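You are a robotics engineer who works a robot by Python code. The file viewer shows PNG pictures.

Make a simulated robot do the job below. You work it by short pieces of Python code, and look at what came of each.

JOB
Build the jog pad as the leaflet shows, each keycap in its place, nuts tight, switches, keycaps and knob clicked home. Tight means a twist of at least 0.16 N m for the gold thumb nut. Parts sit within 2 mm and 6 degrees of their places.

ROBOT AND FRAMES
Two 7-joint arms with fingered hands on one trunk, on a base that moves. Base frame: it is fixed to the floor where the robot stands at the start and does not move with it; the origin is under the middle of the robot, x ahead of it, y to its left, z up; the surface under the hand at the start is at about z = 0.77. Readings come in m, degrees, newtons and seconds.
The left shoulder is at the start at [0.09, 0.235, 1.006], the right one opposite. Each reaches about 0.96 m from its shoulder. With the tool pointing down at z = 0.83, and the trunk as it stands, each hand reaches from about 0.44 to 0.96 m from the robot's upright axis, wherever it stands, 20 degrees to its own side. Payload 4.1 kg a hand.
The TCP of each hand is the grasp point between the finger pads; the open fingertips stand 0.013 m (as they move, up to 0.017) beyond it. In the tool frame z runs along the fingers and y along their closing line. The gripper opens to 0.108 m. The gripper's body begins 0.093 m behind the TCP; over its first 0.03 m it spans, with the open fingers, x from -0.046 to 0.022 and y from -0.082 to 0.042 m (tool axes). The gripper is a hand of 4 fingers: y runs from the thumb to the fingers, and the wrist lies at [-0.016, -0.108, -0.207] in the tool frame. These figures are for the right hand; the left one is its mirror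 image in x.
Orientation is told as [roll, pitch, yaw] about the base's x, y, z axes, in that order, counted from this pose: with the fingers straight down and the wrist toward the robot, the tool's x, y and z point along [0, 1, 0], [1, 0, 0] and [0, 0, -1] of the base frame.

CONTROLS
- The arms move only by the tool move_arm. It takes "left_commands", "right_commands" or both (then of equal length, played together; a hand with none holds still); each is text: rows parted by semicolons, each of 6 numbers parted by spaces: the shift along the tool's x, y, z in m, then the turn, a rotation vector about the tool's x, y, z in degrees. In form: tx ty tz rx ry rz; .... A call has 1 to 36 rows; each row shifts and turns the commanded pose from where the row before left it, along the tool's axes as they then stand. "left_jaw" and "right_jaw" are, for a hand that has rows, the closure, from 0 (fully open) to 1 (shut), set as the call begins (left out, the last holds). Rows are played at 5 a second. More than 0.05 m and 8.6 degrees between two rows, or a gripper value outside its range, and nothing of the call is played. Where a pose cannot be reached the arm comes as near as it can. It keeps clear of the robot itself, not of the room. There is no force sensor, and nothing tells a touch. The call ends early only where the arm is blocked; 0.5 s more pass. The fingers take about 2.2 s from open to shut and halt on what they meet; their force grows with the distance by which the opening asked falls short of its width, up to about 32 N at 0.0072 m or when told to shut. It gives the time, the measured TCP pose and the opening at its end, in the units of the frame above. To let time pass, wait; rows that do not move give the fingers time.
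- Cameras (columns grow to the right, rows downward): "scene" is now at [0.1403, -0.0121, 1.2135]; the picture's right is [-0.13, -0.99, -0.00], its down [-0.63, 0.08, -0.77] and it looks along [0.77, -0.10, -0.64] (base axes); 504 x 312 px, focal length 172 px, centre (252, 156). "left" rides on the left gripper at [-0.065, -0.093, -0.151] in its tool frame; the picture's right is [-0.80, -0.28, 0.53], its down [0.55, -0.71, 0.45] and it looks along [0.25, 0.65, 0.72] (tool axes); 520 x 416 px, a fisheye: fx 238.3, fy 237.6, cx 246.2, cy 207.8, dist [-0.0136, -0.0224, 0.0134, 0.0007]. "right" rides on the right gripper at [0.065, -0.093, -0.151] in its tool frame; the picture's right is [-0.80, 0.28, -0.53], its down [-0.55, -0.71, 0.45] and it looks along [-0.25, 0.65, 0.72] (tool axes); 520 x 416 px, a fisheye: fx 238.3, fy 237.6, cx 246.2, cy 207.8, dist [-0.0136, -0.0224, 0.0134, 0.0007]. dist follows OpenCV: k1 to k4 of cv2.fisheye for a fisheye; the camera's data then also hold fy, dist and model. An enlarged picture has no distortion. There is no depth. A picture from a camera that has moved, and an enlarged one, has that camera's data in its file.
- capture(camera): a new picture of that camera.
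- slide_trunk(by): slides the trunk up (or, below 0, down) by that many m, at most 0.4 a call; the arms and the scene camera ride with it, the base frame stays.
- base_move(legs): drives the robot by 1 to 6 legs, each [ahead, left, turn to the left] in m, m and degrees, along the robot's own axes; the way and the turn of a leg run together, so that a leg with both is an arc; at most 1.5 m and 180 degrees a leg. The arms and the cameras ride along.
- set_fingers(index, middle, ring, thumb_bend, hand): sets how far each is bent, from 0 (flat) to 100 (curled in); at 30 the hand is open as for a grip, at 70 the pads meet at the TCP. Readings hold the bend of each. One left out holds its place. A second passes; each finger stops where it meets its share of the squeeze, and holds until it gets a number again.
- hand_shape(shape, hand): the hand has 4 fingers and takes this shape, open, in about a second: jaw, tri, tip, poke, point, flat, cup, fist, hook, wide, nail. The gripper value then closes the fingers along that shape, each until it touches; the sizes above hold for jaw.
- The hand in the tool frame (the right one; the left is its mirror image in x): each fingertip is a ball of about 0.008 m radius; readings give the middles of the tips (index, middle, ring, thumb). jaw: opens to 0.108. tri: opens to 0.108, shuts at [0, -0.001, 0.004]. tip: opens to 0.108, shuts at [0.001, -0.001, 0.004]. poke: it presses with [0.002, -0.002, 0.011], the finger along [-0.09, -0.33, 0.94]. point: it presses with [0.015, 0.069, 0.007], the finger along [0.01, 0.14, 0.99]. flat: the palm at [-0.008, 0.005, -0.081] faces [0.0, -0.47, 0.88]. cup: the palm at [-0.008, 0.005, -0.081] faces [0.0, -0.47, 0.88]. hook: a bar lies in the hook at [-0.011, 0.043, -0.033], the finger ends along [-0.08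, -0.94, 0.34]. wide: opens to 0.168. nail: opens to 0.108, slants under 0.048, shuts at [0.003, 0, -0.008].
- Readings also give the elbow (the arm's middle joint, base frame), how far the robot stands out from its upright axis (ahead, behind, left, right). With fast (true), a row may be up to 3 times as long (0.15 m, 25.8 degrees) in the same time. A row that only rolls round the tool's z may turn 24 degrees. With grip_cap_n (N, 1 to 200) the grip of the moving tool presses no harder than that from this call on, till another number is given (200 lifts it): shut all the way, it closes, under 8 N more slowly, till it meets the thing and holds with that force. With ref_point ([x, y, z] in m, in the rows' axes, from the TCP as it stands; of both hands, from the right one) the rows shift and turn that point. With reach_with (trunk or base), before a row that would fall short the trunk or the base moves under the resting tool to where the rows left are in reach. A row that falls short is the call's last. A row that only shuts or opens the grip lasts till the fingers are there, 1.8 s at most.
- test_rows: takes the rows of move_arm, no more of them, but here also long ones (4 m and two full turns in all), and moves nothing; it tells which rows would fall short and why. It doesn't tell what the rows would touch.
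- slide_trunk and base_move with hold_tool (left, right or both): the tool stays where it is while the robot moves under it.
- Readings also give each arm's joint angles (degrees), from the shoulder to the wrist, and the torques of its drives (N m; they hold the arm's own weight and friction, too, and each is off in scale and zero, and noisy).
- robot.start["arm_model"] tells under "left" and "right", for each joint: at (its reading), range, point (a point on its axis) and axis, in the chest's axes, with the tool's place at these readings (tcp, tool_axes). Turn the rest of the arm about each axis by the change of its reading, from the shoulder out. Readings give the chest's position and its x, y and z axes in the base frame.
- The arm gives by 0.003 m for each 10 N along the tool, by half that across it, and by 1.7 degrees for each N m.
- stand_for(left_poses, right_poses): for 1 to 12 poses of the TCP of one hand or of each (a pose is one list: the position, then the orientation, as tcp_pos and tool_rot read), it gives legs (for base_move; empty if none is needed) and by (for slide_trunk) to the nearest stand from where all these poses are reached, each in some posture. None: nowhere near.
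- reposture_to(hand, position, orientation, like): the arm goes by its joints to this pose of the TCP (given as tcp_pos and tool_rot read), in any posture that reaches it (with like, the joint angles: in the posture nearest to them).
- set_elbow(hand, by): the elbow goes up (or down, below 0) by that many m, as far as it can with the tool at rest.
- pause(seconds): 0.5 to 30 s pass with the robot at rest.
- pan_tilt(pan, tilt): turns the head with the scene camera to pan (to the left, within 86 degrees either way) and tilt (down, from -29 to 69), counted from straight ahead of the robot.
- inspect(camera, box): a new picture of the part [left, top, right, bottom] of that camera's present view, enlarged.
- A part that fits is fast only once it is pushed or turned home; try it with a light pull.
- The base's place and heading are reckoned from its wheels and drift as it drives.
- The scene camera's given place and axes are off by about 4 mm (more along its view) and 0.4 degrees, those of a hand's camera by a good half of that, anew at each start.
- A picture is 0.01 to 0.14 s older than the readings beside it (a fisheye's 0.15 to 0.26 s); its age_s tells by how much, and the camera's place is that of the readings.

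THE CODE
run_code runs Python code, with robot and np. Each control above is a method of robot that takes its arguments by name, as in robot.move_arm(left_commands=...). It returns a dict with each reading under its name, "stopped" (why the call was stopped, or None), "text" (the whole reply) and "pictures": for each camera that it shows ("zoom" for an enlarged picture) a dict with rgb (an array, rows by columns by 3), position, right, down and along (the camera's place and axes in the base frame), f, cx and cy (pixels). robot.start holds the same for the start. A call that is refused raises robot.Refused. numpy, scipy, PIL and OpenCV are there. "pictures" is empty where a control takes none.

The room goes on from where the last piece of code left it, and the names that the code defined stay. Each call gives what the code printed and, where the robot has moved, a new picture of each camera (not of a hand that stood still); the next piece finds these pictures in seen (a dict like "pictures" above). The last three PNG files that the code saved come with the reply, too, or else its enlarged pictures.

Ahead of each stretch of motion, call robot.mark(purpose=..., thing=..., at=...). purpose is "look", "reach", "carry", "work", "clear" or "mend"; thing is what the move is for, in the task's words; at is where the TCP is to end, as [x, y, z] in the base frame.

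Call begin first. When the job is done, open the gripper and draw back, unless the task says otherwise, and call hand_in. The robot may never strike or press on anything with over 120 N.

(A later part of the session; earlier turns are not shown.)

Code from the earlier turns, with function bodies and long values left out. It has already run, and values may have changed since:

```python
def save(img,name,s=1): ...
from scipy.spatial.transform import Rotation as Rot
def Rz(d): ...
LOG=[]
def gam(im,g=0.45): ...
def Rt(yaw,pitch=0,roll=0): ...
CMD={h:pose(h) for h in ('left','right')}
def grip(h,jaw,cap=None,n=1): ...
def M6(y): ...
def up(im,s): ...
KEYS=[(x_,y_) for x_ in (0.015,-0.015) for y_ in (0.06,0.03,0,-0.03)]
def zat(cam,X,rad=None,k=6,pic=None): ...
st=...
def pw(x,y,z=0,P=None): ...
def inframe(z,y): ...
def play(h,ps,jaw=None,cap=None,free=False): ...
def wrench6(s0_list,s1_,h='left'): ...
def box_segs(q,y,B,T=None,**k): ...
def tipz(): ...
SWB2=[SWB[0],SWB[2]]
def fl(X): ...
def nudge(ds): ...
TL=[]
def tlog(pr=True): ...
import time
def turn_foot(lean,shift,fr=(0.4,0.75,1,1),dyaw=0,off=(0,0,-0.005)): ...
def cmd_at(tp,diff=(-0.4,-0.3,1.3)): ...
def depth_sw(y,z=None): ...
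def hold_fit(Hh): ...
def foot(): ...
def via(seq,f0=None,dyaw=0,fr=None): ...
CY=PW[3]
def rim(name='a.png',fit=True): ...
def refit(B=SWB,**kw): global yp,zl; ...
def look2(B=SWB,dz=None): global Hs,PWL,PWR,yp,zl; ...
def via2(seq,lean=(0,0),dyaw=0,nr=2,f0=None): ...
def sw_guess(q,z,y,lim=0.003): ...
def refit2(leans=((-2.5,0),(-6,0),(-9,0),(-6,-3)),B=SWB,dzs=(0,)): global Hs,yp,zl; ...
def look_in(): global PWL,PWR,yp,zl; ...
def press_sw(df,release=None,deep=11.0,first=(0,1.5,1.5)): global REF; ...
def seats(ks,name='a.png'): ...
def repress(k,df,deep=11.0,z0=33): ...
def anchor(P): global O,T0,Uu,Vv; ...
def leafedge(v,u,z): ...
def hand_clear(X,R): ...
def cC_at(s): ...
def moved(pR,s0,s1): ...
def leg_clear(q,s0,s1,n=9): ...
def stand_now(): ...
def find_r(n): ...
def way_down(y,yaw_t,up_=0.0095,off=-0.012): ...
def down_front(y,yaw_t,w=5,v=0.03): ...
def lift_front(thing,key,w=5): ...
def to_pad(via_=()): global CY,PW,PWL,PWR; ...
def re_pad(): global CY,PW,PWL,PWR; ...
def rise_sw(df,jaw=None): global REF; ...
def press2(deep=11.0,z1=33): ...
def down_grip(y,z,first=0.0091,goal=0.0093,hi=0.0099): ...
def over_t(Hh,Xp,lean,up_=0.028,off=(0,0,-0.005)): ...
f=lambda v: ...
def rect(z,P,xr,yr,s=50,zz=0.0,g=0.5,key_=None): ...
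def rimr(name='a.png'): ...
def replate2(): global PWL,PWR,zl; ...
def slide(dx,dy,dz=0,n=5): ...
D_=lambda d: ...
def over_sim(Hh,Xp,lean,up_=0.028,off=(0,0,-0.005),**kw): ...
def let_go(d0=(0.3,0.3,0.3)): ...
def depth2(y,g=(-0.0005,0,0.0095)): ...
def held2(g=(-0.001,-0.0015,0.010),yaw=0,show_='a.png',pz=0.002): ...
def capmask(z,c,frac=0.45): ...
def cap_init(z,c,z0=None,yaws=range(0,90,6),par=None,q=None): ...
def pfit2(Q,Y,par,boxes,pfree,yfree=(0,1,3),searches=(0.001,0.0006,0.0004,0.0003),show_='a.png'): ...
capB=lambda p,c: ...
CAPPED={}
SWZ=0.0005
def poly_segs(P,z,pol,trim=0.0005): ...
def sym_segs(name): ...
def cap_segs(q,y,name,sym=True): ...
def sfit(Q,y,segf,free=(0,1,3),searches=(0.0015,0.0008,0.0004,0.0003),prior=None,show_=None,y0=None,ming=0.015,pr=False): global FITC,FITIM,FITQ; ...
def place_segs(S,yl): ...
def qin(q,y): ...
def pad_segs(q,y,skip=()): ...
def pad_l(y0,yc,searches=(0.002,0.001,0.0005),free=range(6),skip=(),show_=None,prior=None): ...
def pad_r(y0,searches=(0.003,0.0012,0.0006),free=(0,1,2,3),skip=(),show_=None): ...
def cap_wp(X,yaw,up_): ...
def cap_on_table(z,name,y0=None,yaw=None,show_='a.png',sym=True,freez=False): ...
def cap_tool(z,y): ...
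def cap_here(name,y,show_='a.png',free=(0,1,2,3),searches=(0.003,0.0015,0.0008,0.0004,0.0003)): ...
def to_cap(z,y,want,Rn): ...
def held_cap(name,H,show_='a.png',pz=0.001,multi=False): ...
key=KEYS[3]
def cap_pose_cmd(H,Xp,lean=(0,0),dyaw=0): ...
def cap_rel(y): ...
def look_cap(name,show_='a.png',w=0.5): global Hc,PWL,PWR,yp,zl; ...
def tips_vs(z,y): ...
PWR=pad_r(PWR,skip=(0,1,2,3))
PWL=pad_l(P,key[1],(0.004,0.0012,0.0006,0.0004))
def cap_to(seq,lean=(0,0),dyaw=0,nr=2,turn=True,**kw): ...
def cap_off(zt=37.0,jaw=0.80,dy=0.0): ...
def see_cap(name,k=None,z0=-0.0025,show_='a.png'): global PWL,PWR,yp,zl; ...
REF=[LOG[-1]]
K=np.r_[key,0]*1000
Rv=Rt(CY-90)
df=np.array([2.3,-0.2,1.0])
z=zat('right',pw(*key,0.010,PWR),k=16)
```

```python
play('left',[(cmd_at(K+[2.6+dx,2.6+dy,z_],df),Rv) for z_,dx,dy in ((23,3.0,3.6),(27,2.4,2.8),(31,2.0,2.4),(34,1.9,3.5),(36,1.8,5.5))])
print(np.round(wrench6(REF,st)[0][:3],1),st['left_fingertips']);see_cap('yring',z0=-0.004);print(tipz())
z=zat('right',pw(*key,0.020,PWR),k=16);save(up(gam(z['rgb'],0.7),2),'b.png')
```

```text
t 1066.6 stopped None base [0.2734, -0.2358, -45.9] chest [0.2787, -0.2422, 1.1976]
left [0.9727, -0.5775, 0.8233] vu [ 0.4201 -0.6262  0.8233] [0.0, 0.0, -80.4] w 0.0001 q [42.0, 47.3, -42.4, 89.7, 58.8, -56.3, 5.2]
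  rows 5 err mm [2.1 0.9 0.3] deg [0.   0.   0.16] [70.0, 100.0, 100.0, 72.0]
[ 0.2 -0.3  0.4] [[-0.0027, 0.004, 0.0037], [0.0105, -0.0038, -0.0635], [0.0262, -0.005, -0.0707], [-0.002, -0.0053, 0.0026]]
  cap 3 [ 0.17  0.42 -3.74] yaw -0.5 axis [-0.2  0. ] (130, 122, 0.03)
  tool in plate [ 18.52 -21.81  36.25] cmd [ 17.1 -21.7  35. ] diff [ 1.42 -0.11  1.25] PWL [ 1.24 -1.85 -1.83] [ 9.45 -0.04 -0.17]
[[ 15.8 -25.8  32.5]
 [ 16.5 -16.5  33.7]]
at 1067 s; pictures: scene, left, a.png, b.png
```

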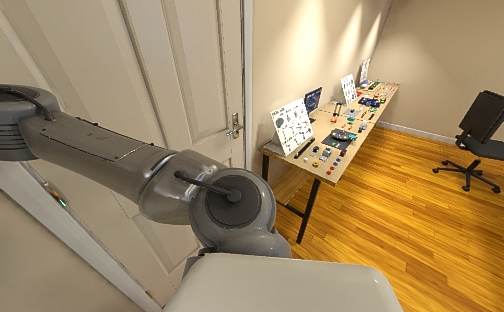

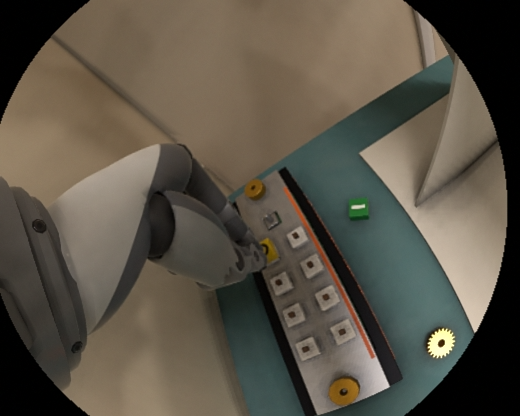

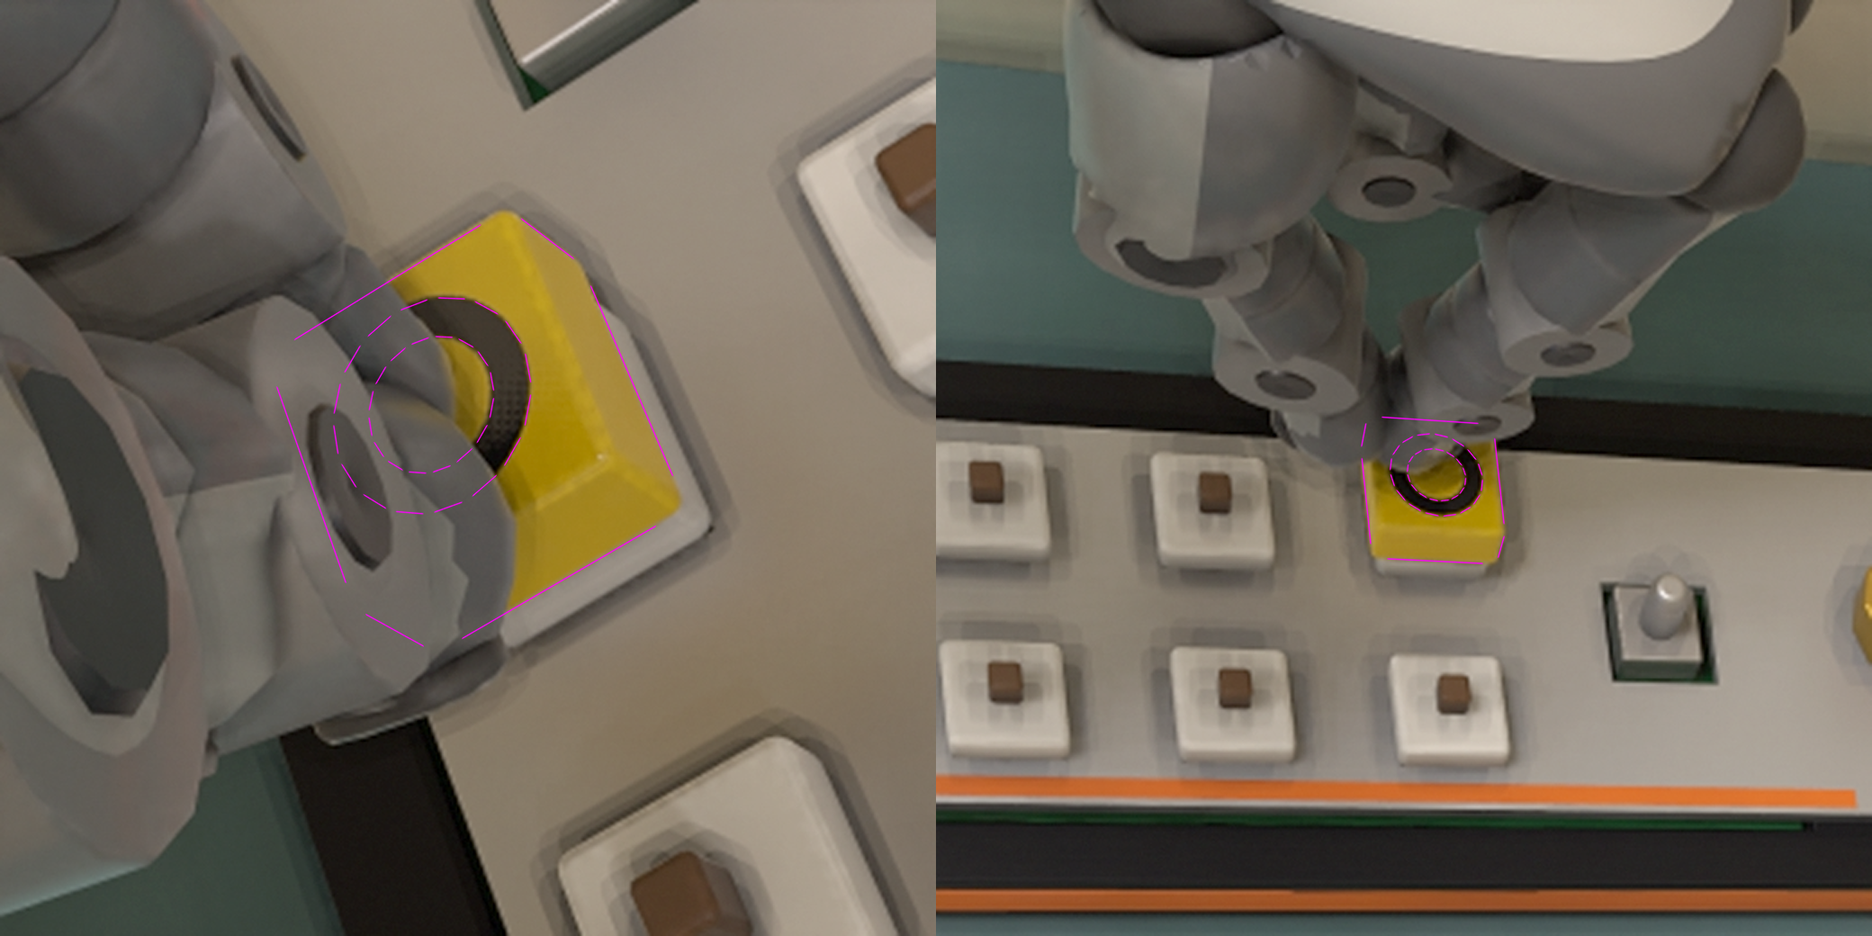

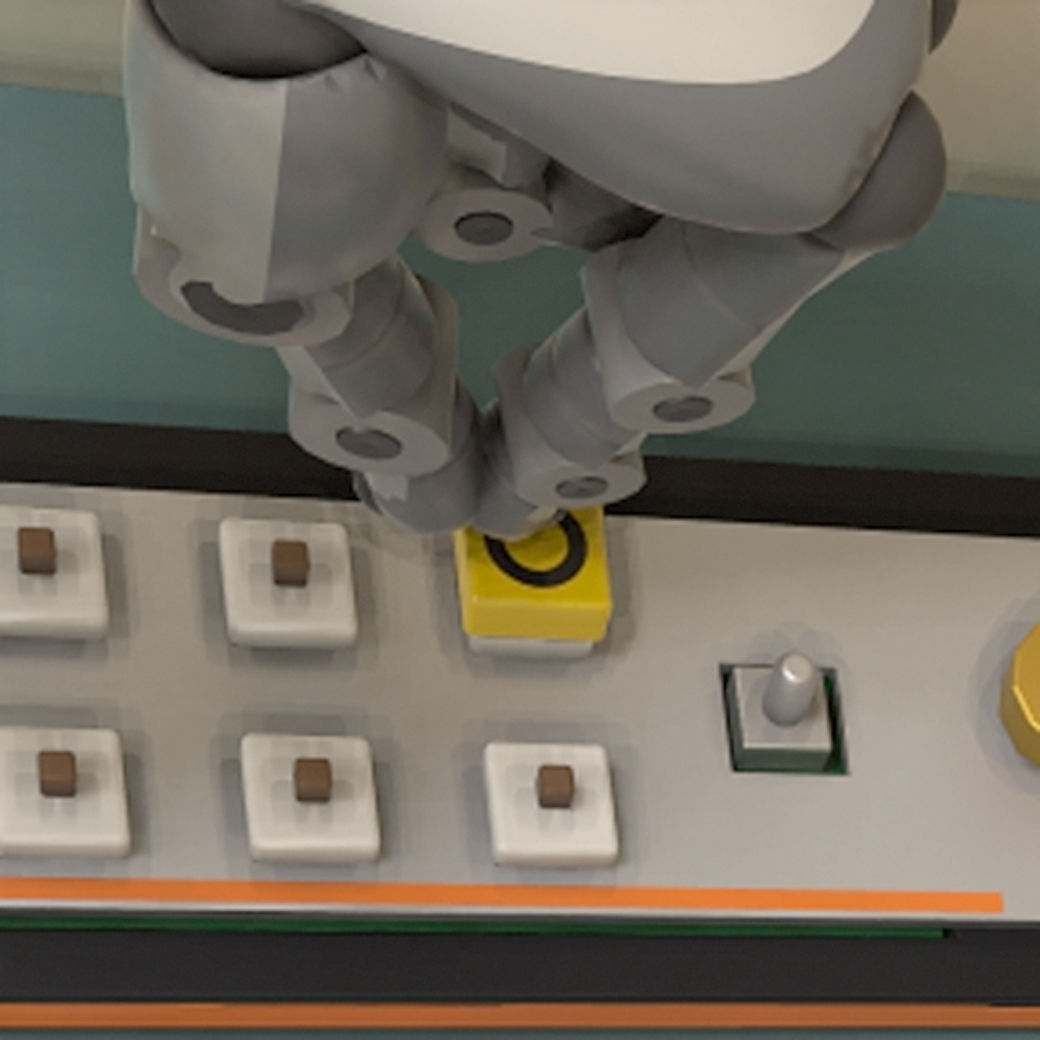

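```python
play('left',[(cmd_at(K+[2.6+dx,2.6+dy,z_],df),Rv) for z_,dx,dy in ((33,1.5,5.9),(30,1.4,6.0),(27,1.7,6.4),(24,2.0,6.9),(21.5,2.3,7.4),(20,2.5,7.7))])
print(np.round(wrench6(REF,st)[0][:3],1),st['left_fingertips']);see_cap('yring',z0=-0.004);print(tipz())
```

```text
t 1068.3 stopped None base [0.2733, -0.2358, -45.9] chest [0.2762, -0.24, 1.1965]
left [0.9722, -0.5778, 0.8164] vu [ 0.4195 -0.6264  0.8164] [0.0, -0.4, -80.3] w 0.0001 q [41.3, 46.9, -42.4, 88.9, 58.6, -55.1, 4.5]
  rows 6 err mm [ 1.3 -1.7  9.4] deg [-0.39 -0.07  0.26] [70.0, 100.0, 100.0, 72.0]
[ 0.6  0.8 16. ] [[-0.0021, 0.0029, 0.0046], [0.0105, -0.0038, -0.0635], [0.0262, -0.005, -0.0707], [-0.0006, -0.0062, 0.0023]]
  cap 3 [ 0.17  0.05 -3.61] yaw 0.3 axis [-0.4 10.2] (109, 85, 0.038)
  tool in plate [ 18.72 -20.61  29.13] cmd [ 17.8 -19.5  19. ] diff [ 0.92 -1.11 10.13] PWL [ 0.24  0.64 -1.08] [ 9.48  0.02 -0.06]
[[ 16.6 -23.5  24.5]
 [ 18.1 -14.4  26.8]]
at 1068 s; pictures: scene, left, a.png
```

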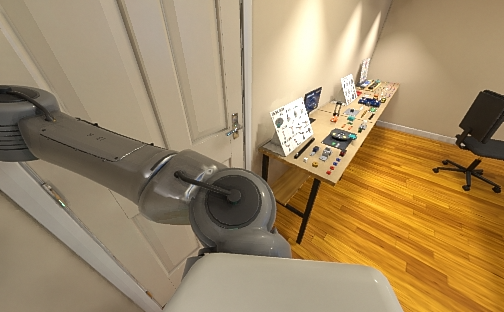

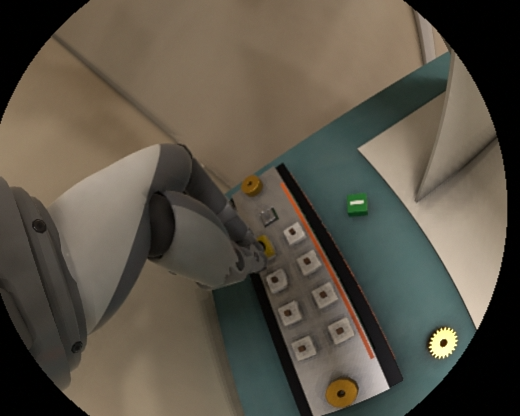

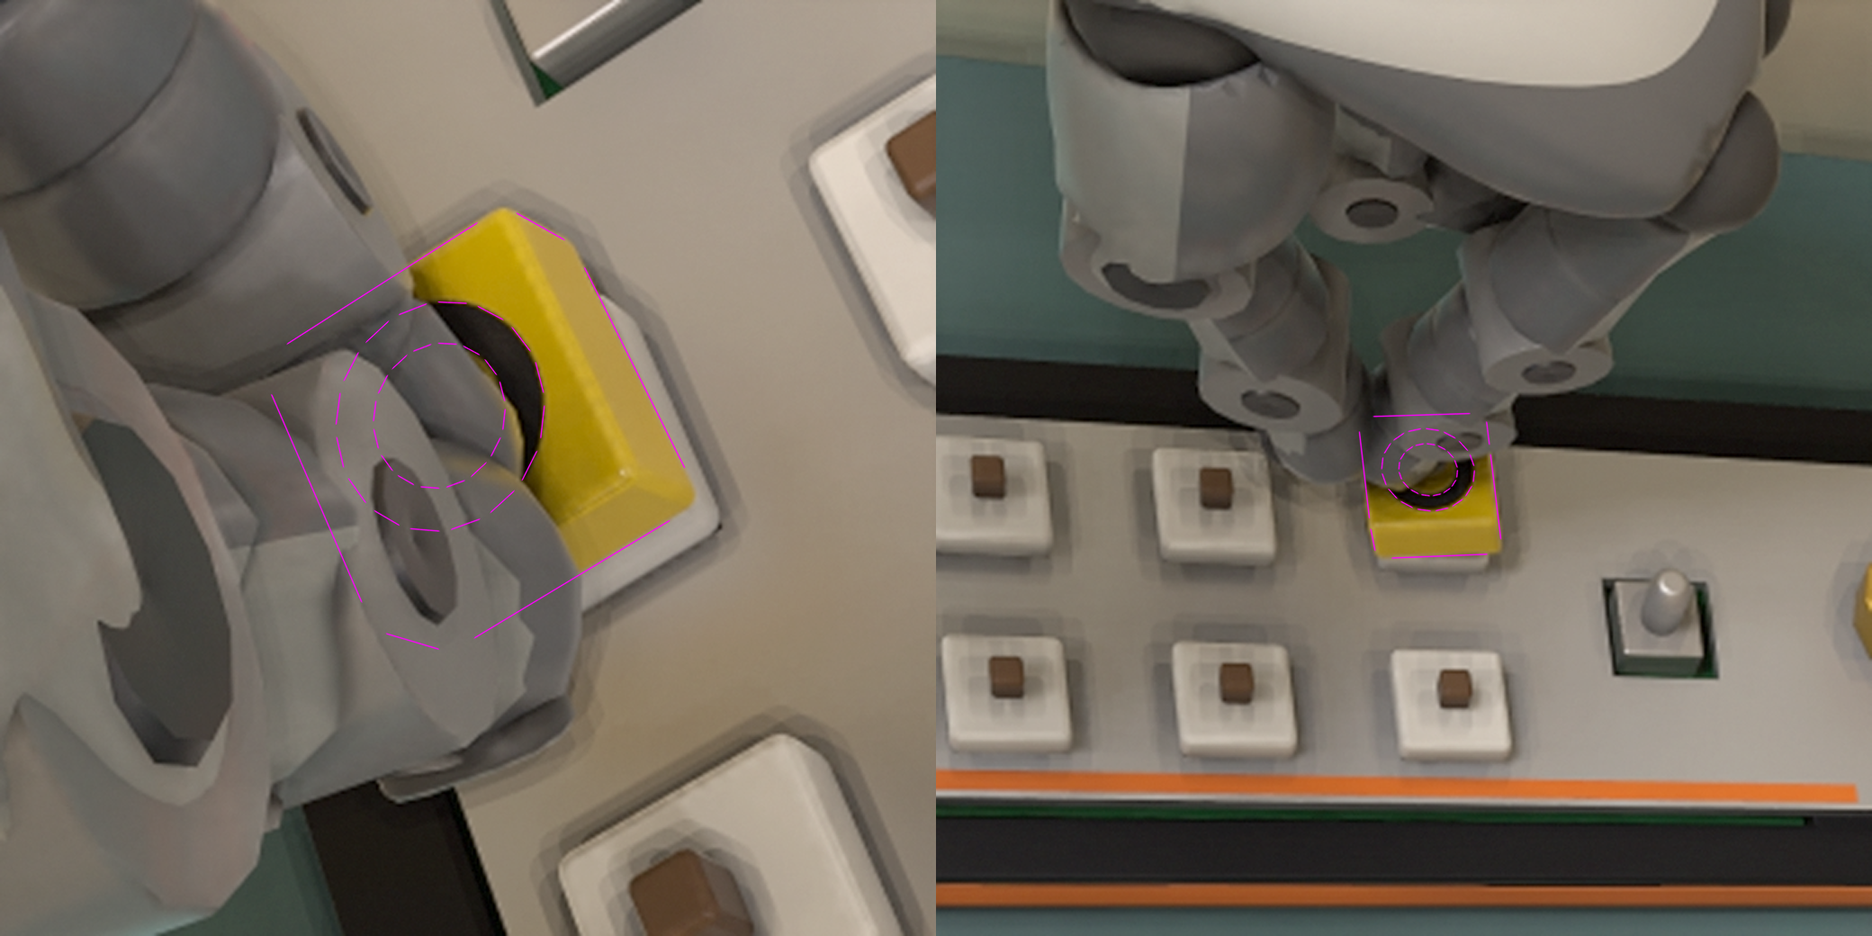

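```python
play('left',[(cmd_at(K+[2.6+dx,2.6+dy,z_],df),Rv) for z_,dx,dy in ((23,2.1,6.8),(27,1.6,5.6),(31,1.3,5.0),(34,0.5,3.0))])
df2=np.array([1.4,-0.1,1.6])
play('left',[(cmd_at(K+[x_,y_,z_],df2),Rv) for x_,y_,z_ in ((1.2,2,35),(0.2,0,35),(0,-0.4,32),(0,-0.4,27),(0,-0.4,23),(0,-0.4,21.5))],jaw=0.80,cap=5)
time.sleep(0.3);see_cap('yring',z0=-0.004);print(tipz());REF=[LOG[-1]]
```

```text
t 1069.6 stopped None base [0.2734, -0.2359, -45.9] chest [0.2781, -0.2413, 1.197]
left [0.9714, -0.581, 0.8219] vu [ 0.4184 -0.6295  0.8219] [0.0, 0.1, -80.4] w 0.0001 q [42.1, 46.8, -42.5, 89.3, 58.5, -56.2, 5.2]
  rows 4 err mm [1.7 0.1 0.9] deg [0.1  0.02 0.16] [70.0, 100.0, 100.0, 73.0]
t 1071.1 stopped None base [0.2734, -0.2359, -45.9] chest [0.2782, -0.2414, 1.1971]
left [0.9705, -0.5872, 0.8084] vu [ 0.4167 -0.6355  0.8084] [0.0, 0.1, -80.3] w 0.0228 q [42.1, 45.3, -43.2, 87.3, 57.8, -55.2, 4.6]
  rows 6 err mm [2.  0.3 0.5] deg [0.1  0.02 0.26] [62.0, 93.0, 95.0, 62.0]
  cap 3 [ 0.07 -0.02 -3.49] yaw 0.0 axis [-0.   0.2] (186, 162, 0.051)
  tool in plate [ 15.27 -30.5   22.14] cmd [ 13.6 -30.3  19.9] diff [ 1.67 -0.2   2.24] PWL [-0.71 -0.35 -1.73] [ 9.39  0.17 -0.09]
[[ 14.9 -48.3  18.2]
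 [ 16.1 -10.2  20.1]]
at 1071 s; pictures: scene, left, a.png
```

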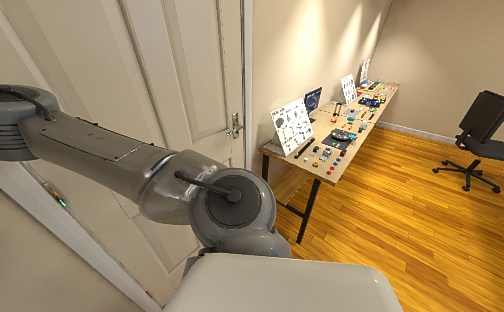

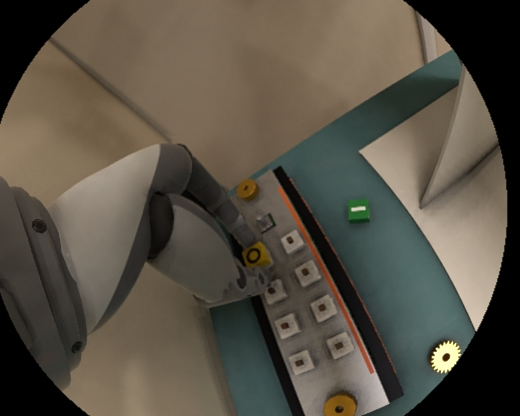

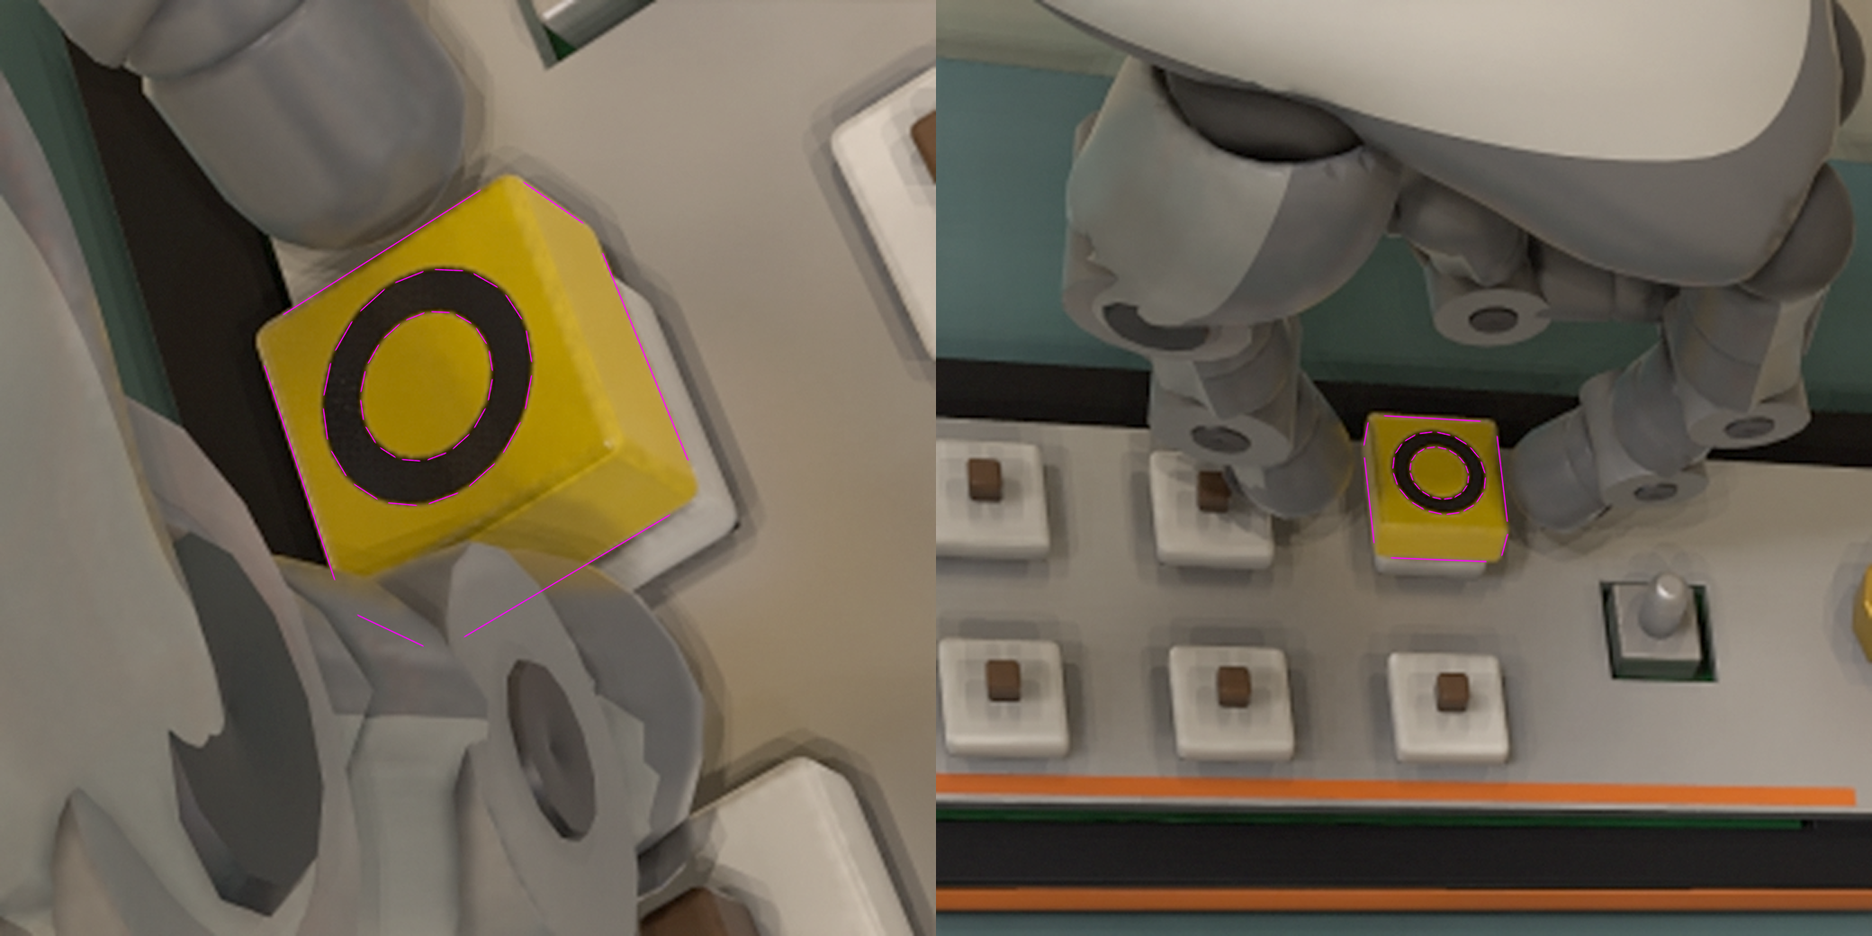

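```python
robot.mark(purpose='work',thing='yellow ring keycap, light pull',at=fl(cmd_at(K+[0,-0.9,24],df2)))
play('left',[(cmd_at(K+[x_,y_,z_],df2),Rv) for x_,y_,z_ in ((-0.2,-0.8,21.3),(-0.3,-1.0,20.2),(-0.3,-1.0,19.3),(-0.3,-1.0,19.3),(-0.3,-1.0,19.3))],jaw=1.0,cap=1)
time.sleep(0.5);see_cap('yring',z0=-0.0035);print(tipz(),np.round(wrench6(REF,st)[0][:3],1))
```

```text
t 1072.7 stopped None base [0.2734, -0.2359, -45.9] chest [0.2783, -0.2414, 1.1971]
left [0.9697, -0.5882, 0.8064] vu [ 0.4158 -0.6364  0.8064] [0.0, 0.1, -80.4] w 0.0168 q [42.0, 45.2, -43.2, 87.2, 57.6, -55.0, 4.6]
  rows 5 err mm [ 1.4 -0.1  0.7] deg [0.1  0.02 0.16] [64.0, 94.0, 96.0, 63.0]
  cap 3 [-0.28  0.4  -3.79] yaw -0.2 axis [-1.2  0.5] (171, 143, 0.04)
  tool in plate [ 14.53 -30.66  18.98] cmd [ 13.3 -30.9  17.7] diff [1.23 0.24 1.28] PWL [-0.64 -0.47 -1.68] [ 9.4   0.08 -0.05]
[[ 14.  -46.1  15.5]
 [ 14.  -14.5  15.8]] [-0.4 -0.2 -0. ]
at 1073 s; pictures: scene, left, a.png
```

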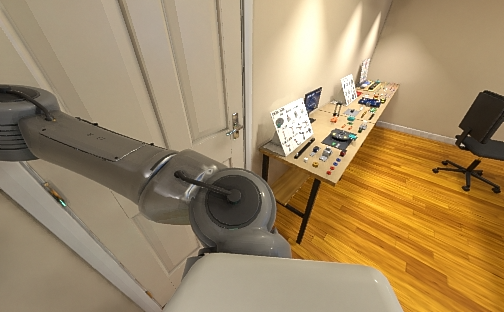

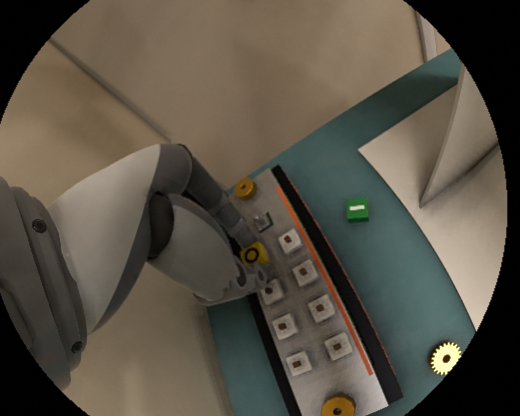

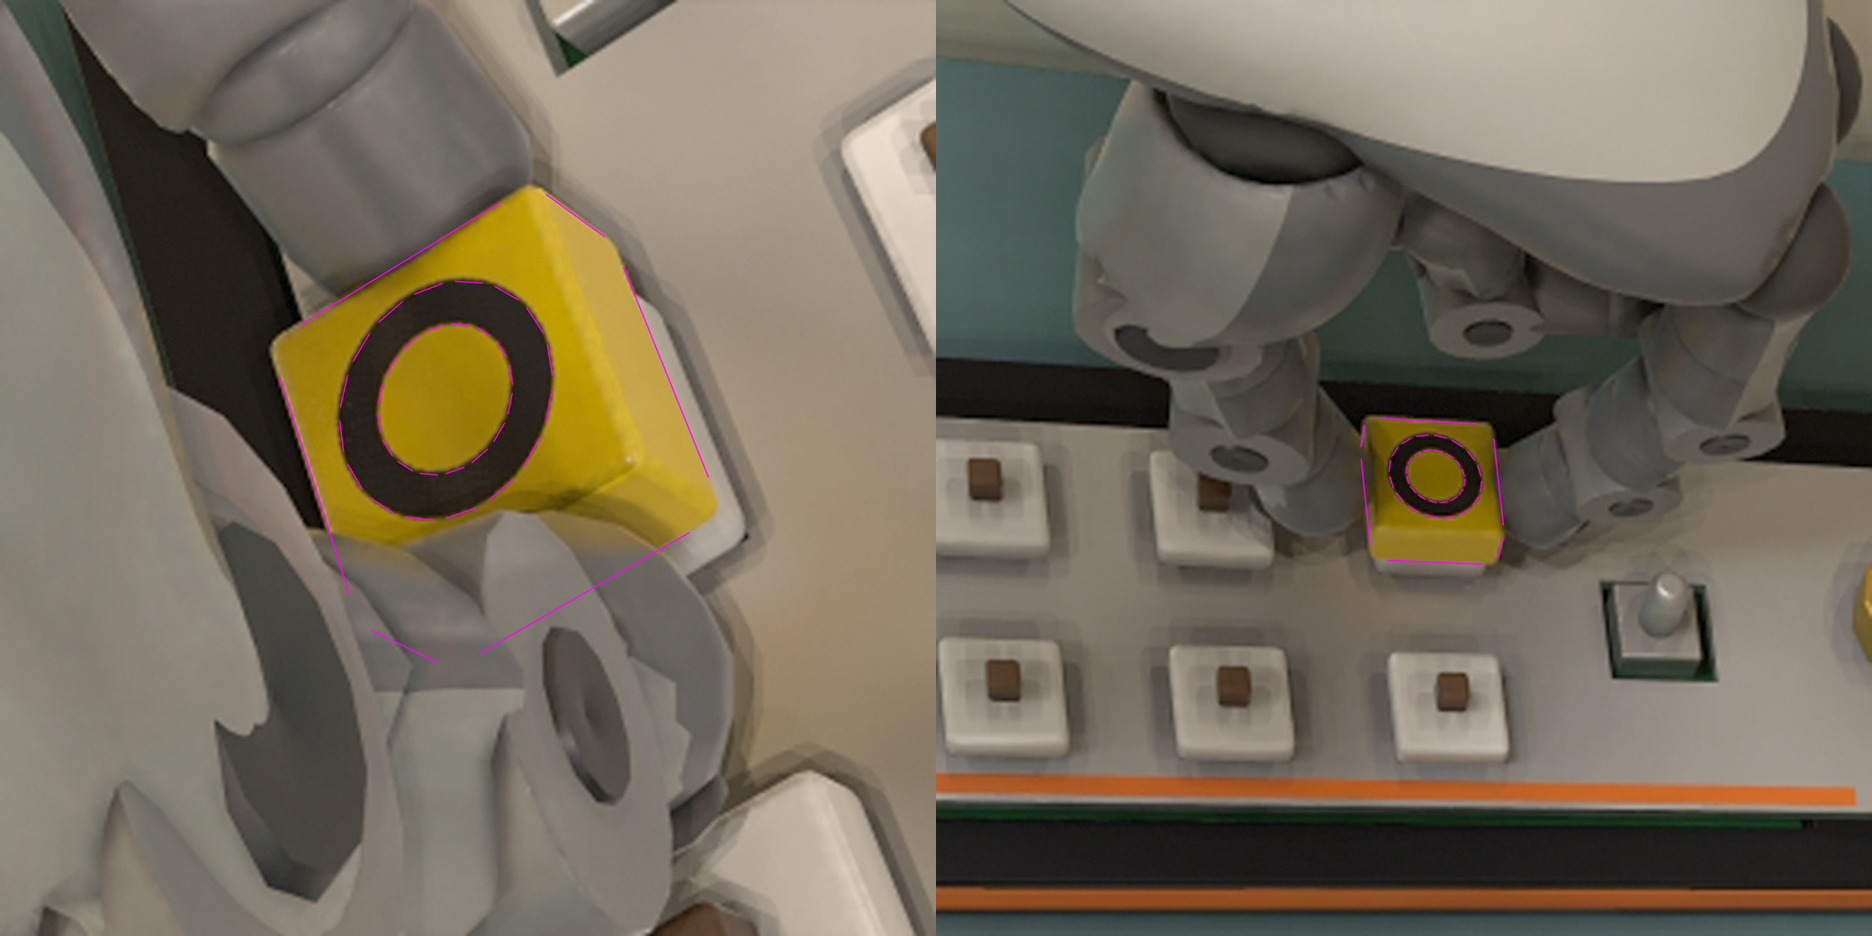

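```python
play('left',[(cmd_at(K+[x_,y_,z_],df2),Rv) for x_,y_,z_ in ((-0.2,-1.1,20.2),(-0.1,-1.1,21.2),(-0.1,-1.1,22.2))])
time.sleep(0.3);see_cap('yring',z0=-0.003);print(tipz(),np.round(wrench6(REF,st)[0][:3],1))
```

```text
t 1073.7 stopped None base [0.2734, -0.2359, -45.9] chest [0.2783, -0.2415, 1.1971]
left [0.9703, -0.5875, 0.8087] vu [ 0.4165 -0.6358  0.8087] [0.0, 0.1, -80.4] w 0.0106 q [42.1, 45.4, -43.1, 87.4, 57.8, -55.3, 4.7]
  rows 3 err mm [1.8 0.7 0.1] deg [0.1  0.02 0.16] [64.0, 94.0, 96.0, 65.0]
  cap 3 [ 0.08  0.47 -1.56] yaw 0.1 axis [ 0.4 -1.1] (150, 138, 0.049)
  tool in plate [ 15.3  -30.65  21.57] cmd [ 13.5 -31.   20.6] diff [1.8  0.35 0.97] PWL [-0.08  0.57 -0.88] [ 9.46  0.04 -0.05]
[[ 15.4 -44.4  16.2]
 [ 14.7 -14.5  18.4]] [-1.  -1.5 -1.4]
at 1074 s; pictures: scene, left, a.png
```

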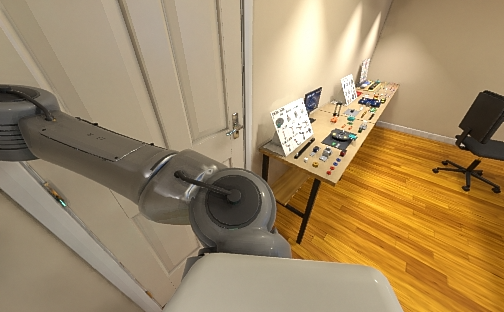

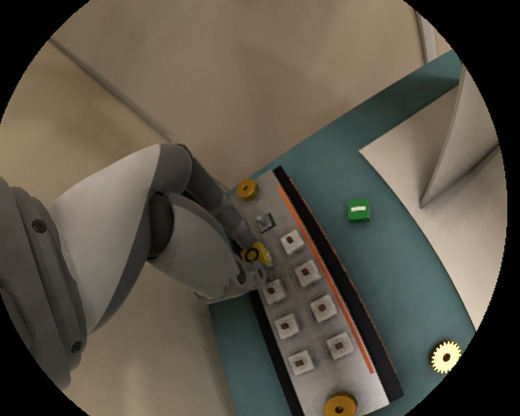

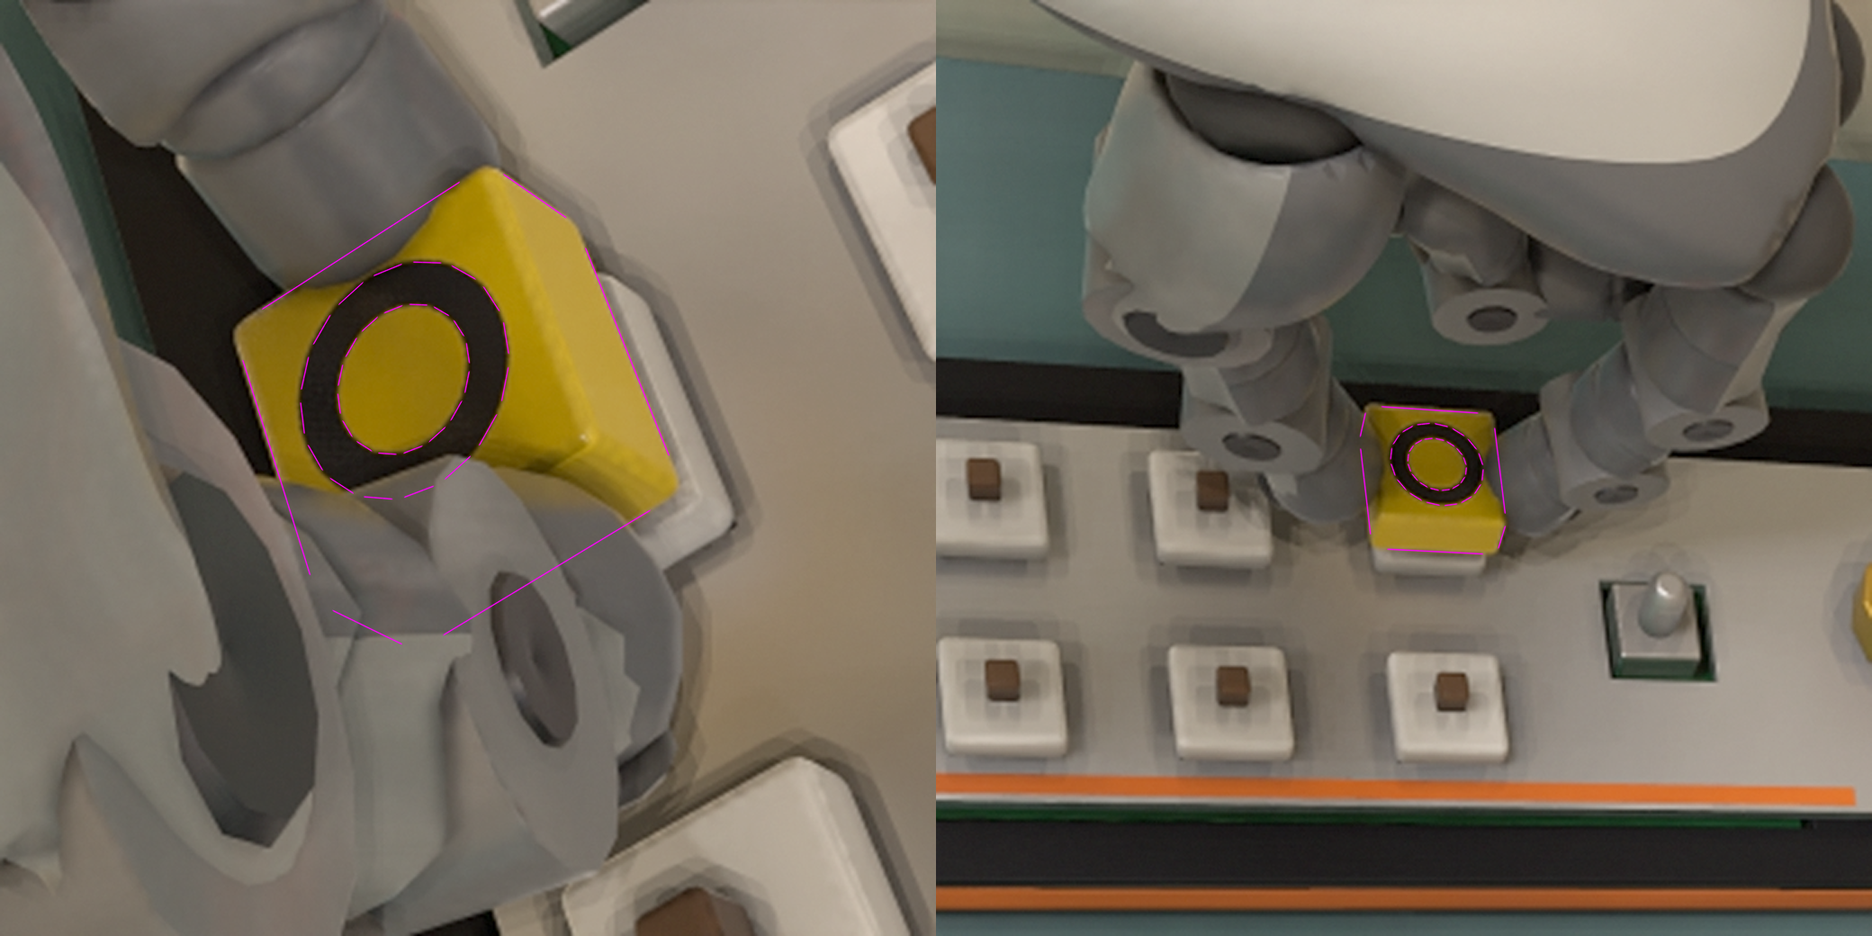

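```python
robot.mark(purpose='mend',thing='yellow ring keycap',at=fl(CMD['left'][0]))
grip('left',0.815,5,n=2)
time.sleep(0.3);see_cap('yring',z0=-0.003);print(tipz(),np.round(wrench6(REF,st)[0][:3],1))
```

```text
t 1075.2 stopped None base [0.2734, -0.2359, -45.9] chest [0.2783, -0.2414, 1.1971]
left [0.9704, -0.5873, 0.8087] vu [ 0.4166 -0.6356  0.8087] [0.0, 0.1, -80.3] w 0.0225 q [42.1, 45.4, -43.1, 87.4, 57.8, -55.3, 4.6]
   [62.0, 93.0, 95.0, 62.0] [[0.0, 0.0167, 0.0036], [0.0084, -0.0032, -0.051], [0.0274, -0.0067, -0.0604], [0.0011, -0.0193, 0.003]]
  cap 3 [-0.08  0.37 -2.61] yaw 0.3 axis [-0.1  0.2] (185, 172, 0.054)
  tool in plate [ 15.35 -30.5   21.77] cmd [ 13.5 -31.   20.6] diff [1.85 0.5  1.17] PWL [ 0.06  0.59 -1.17] [ 9.44 -0.07 -0.13]
[[ 15.4 -47.2  18.1]
 [ 16.4 -11.2  18.9]] [-0.6 -0.3 -0.2]
at 1075 s; pictures: scene, left, a.png
```

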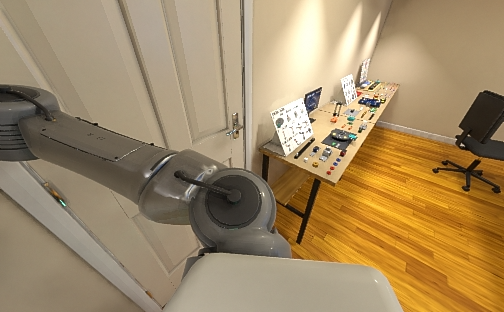

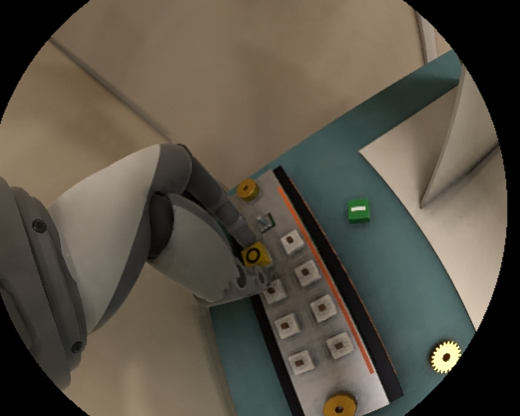

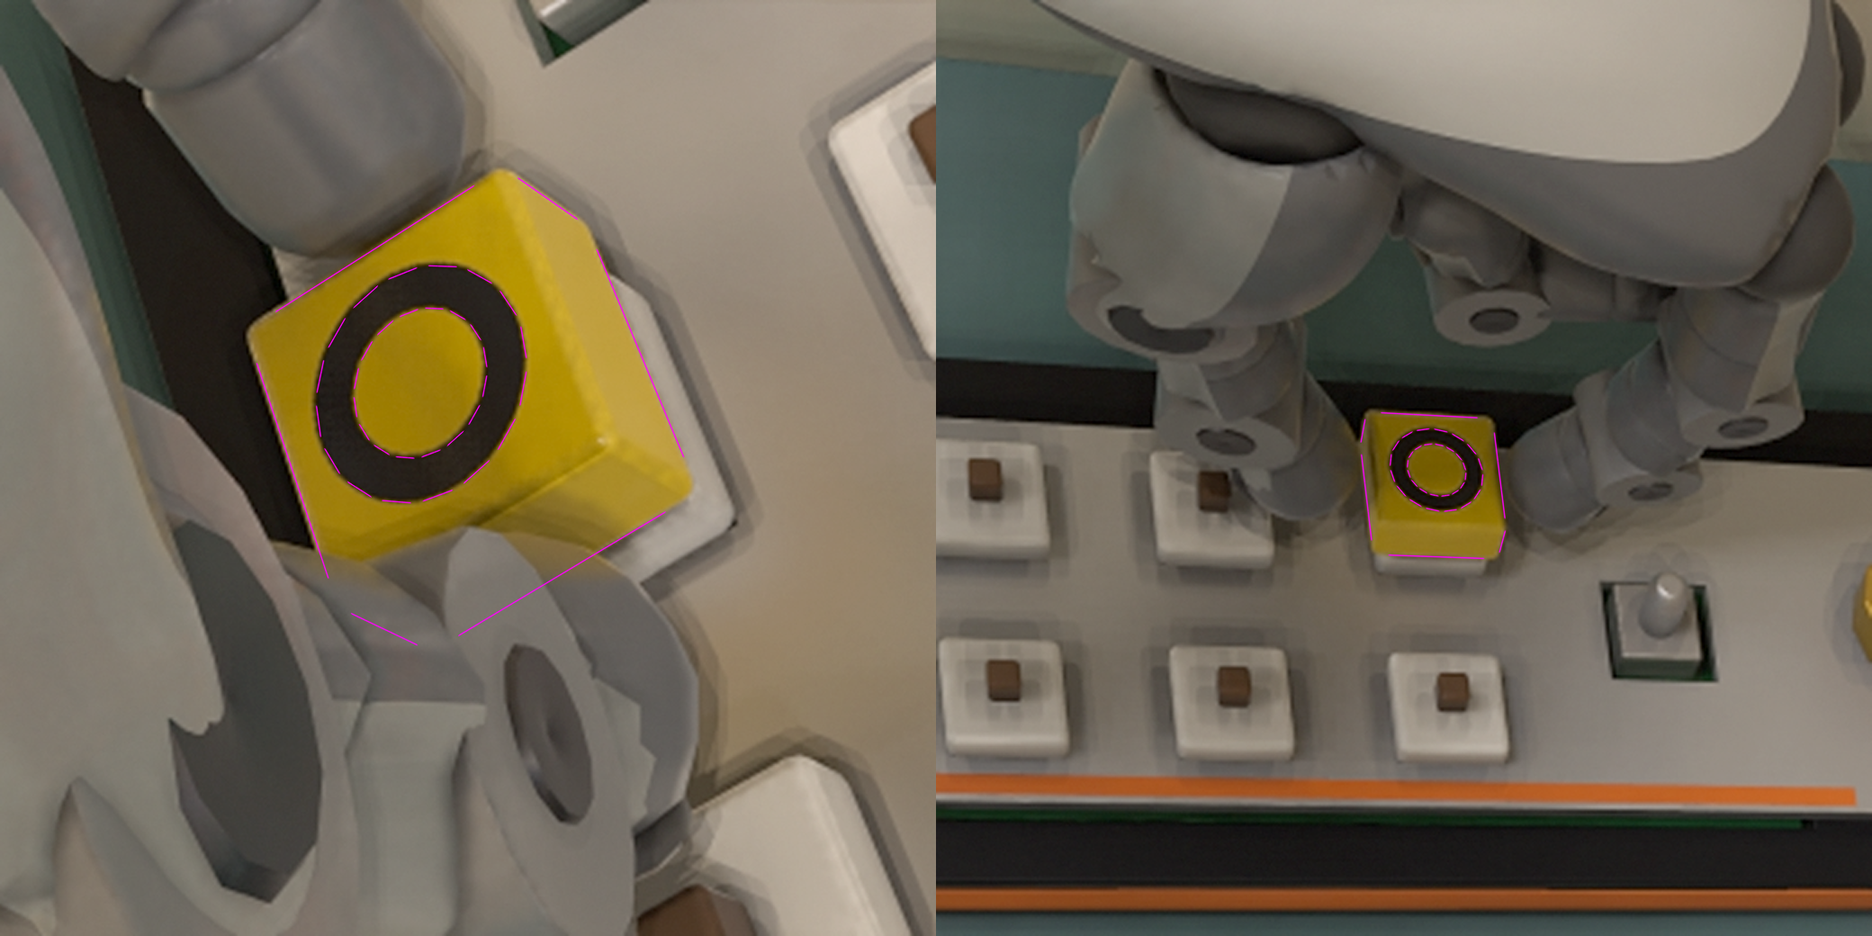

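```python
POFF=np.array([3.8,6.7])
def cap_off(zt=37.0,jaw=0.80,dy=0.0,Rv=None,hold=True):
    """let go of the cap and rise to the start of the press, turning upright on the way"""
    t=TL[-1];Mm=Rz(CY);p0,R0=CMD['left'];K=np.r_[key,0]*1000;df=np.array([1.6,0.1,1.2]);Rv=Rt(CY-90) if Rv is None else Rv
    pg=cmd_at(K+[*POFF,zt],df);rv=Rot.from_matrix(Rv@R0.T).as_rotvec();robot.mark(purpose='work',thing='keycap',at=fl(cmd_at(K+[*POFF,24],df)))
    U=lambda d:Mm@np.array(d)/1000;p1=p0+U((0,dy,5))
    ps=([(p0+U((0,0,0.5)),R0)] if hold else [])+[(p0+U((0,dy*0.5,1.5)),R0),(p1,R0)]
    for a,b in ((0.55,0.05),(0.9,0.45),(1,0.9),(1,1)): ps.append((np.r_[(p1+(pg-p1)*b)[:2],p1[2]+(pg[2]-p1[2])*a],Rot.from_rotvec(rv*b).as_matrix()@R0))
    play('left',ps,jaw=jaw,cap=5)
def see_sw(k,show_=None):
    kk=KEYS[k];Q=[inframe(zat('left',pw(*kk,0.006,PWL),k=9),PWL),inframe(zat('right',pw(*kk,0.006,PWR),k=12),PWR)]
    def sf(q,y):
        S=box_segs(q,y,SWB2[:1] if (k in CAPPED or kk==key) else SWB2,hide={})
        return [s for s in S if max(s[0][2],s[1][2])<0.003] if (k in CAPPED or kk==key) else S
    y=sfit(Q,[*kk,SWZ,0,0,0],sf,free=(0,1,2,3),prior=[.001,.001,.002,5,4,4],searches=(0.0006,0.0004,0.0003),show_=show_)
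    print('  switch',k,np.round((y[:3]-[*kk,0])*1000,2),'yaw %.1f'%y[3],FITQ);return y
cap_off(hold=False);time.sleep(0.3);see_cap('yring');print(tipz());see_sw(3,'b.png');see_sw(2);see_sw(7)
```

```text
t 1076.7 stopped None base [0.2734, -0.2359, -45.9] chest [0.2783, -0.2414, 1.1971]
left [0.9726, -0.5801, 0.8243] vu [ 0.4197 -0.6287  0.8243] [0.0, 0.1, -80.4] w 0.0234 q [42.1, 47.1, -42.2, 89.5, 58.9, -56.5, 5.0]
  rows 6 err mm [ 1.7 -0.   0.5] deg [0.1  0.02 0.16] [62.0, 93.0, 95.0, 62.0]
  cap 3 [-0.14  0.45 -2.4 ] yaw 0.3 axis [-0.1  0.1] (197, 189, 0.039)
  tool in plate [ 19.07 -23.86  37.1 ] cmd [ 17.2 -23.4  35.8] diff [ 1.87 -0.46  1.3 ] PWL [-0.27  0.04 -0.91] [ 9.36 -0.02 -0.09]
[[ 18.6 -41.8  33.6]
 [ 20.1  -3.5  34.5]]
  switch 3 [-0.29  0.5   1.59] yaw 0.1 (48, 36, 0.02)
  switch 2 [-0.07  0.04  0.65] yaw -0.0 (132, 123, 0.028)
  switch 7 [-0.01 -0.01  0.47] yaw 0.0 (132, 94, 0.049)
at 1077 s; pictures: scene, left, a.png, b.png
```

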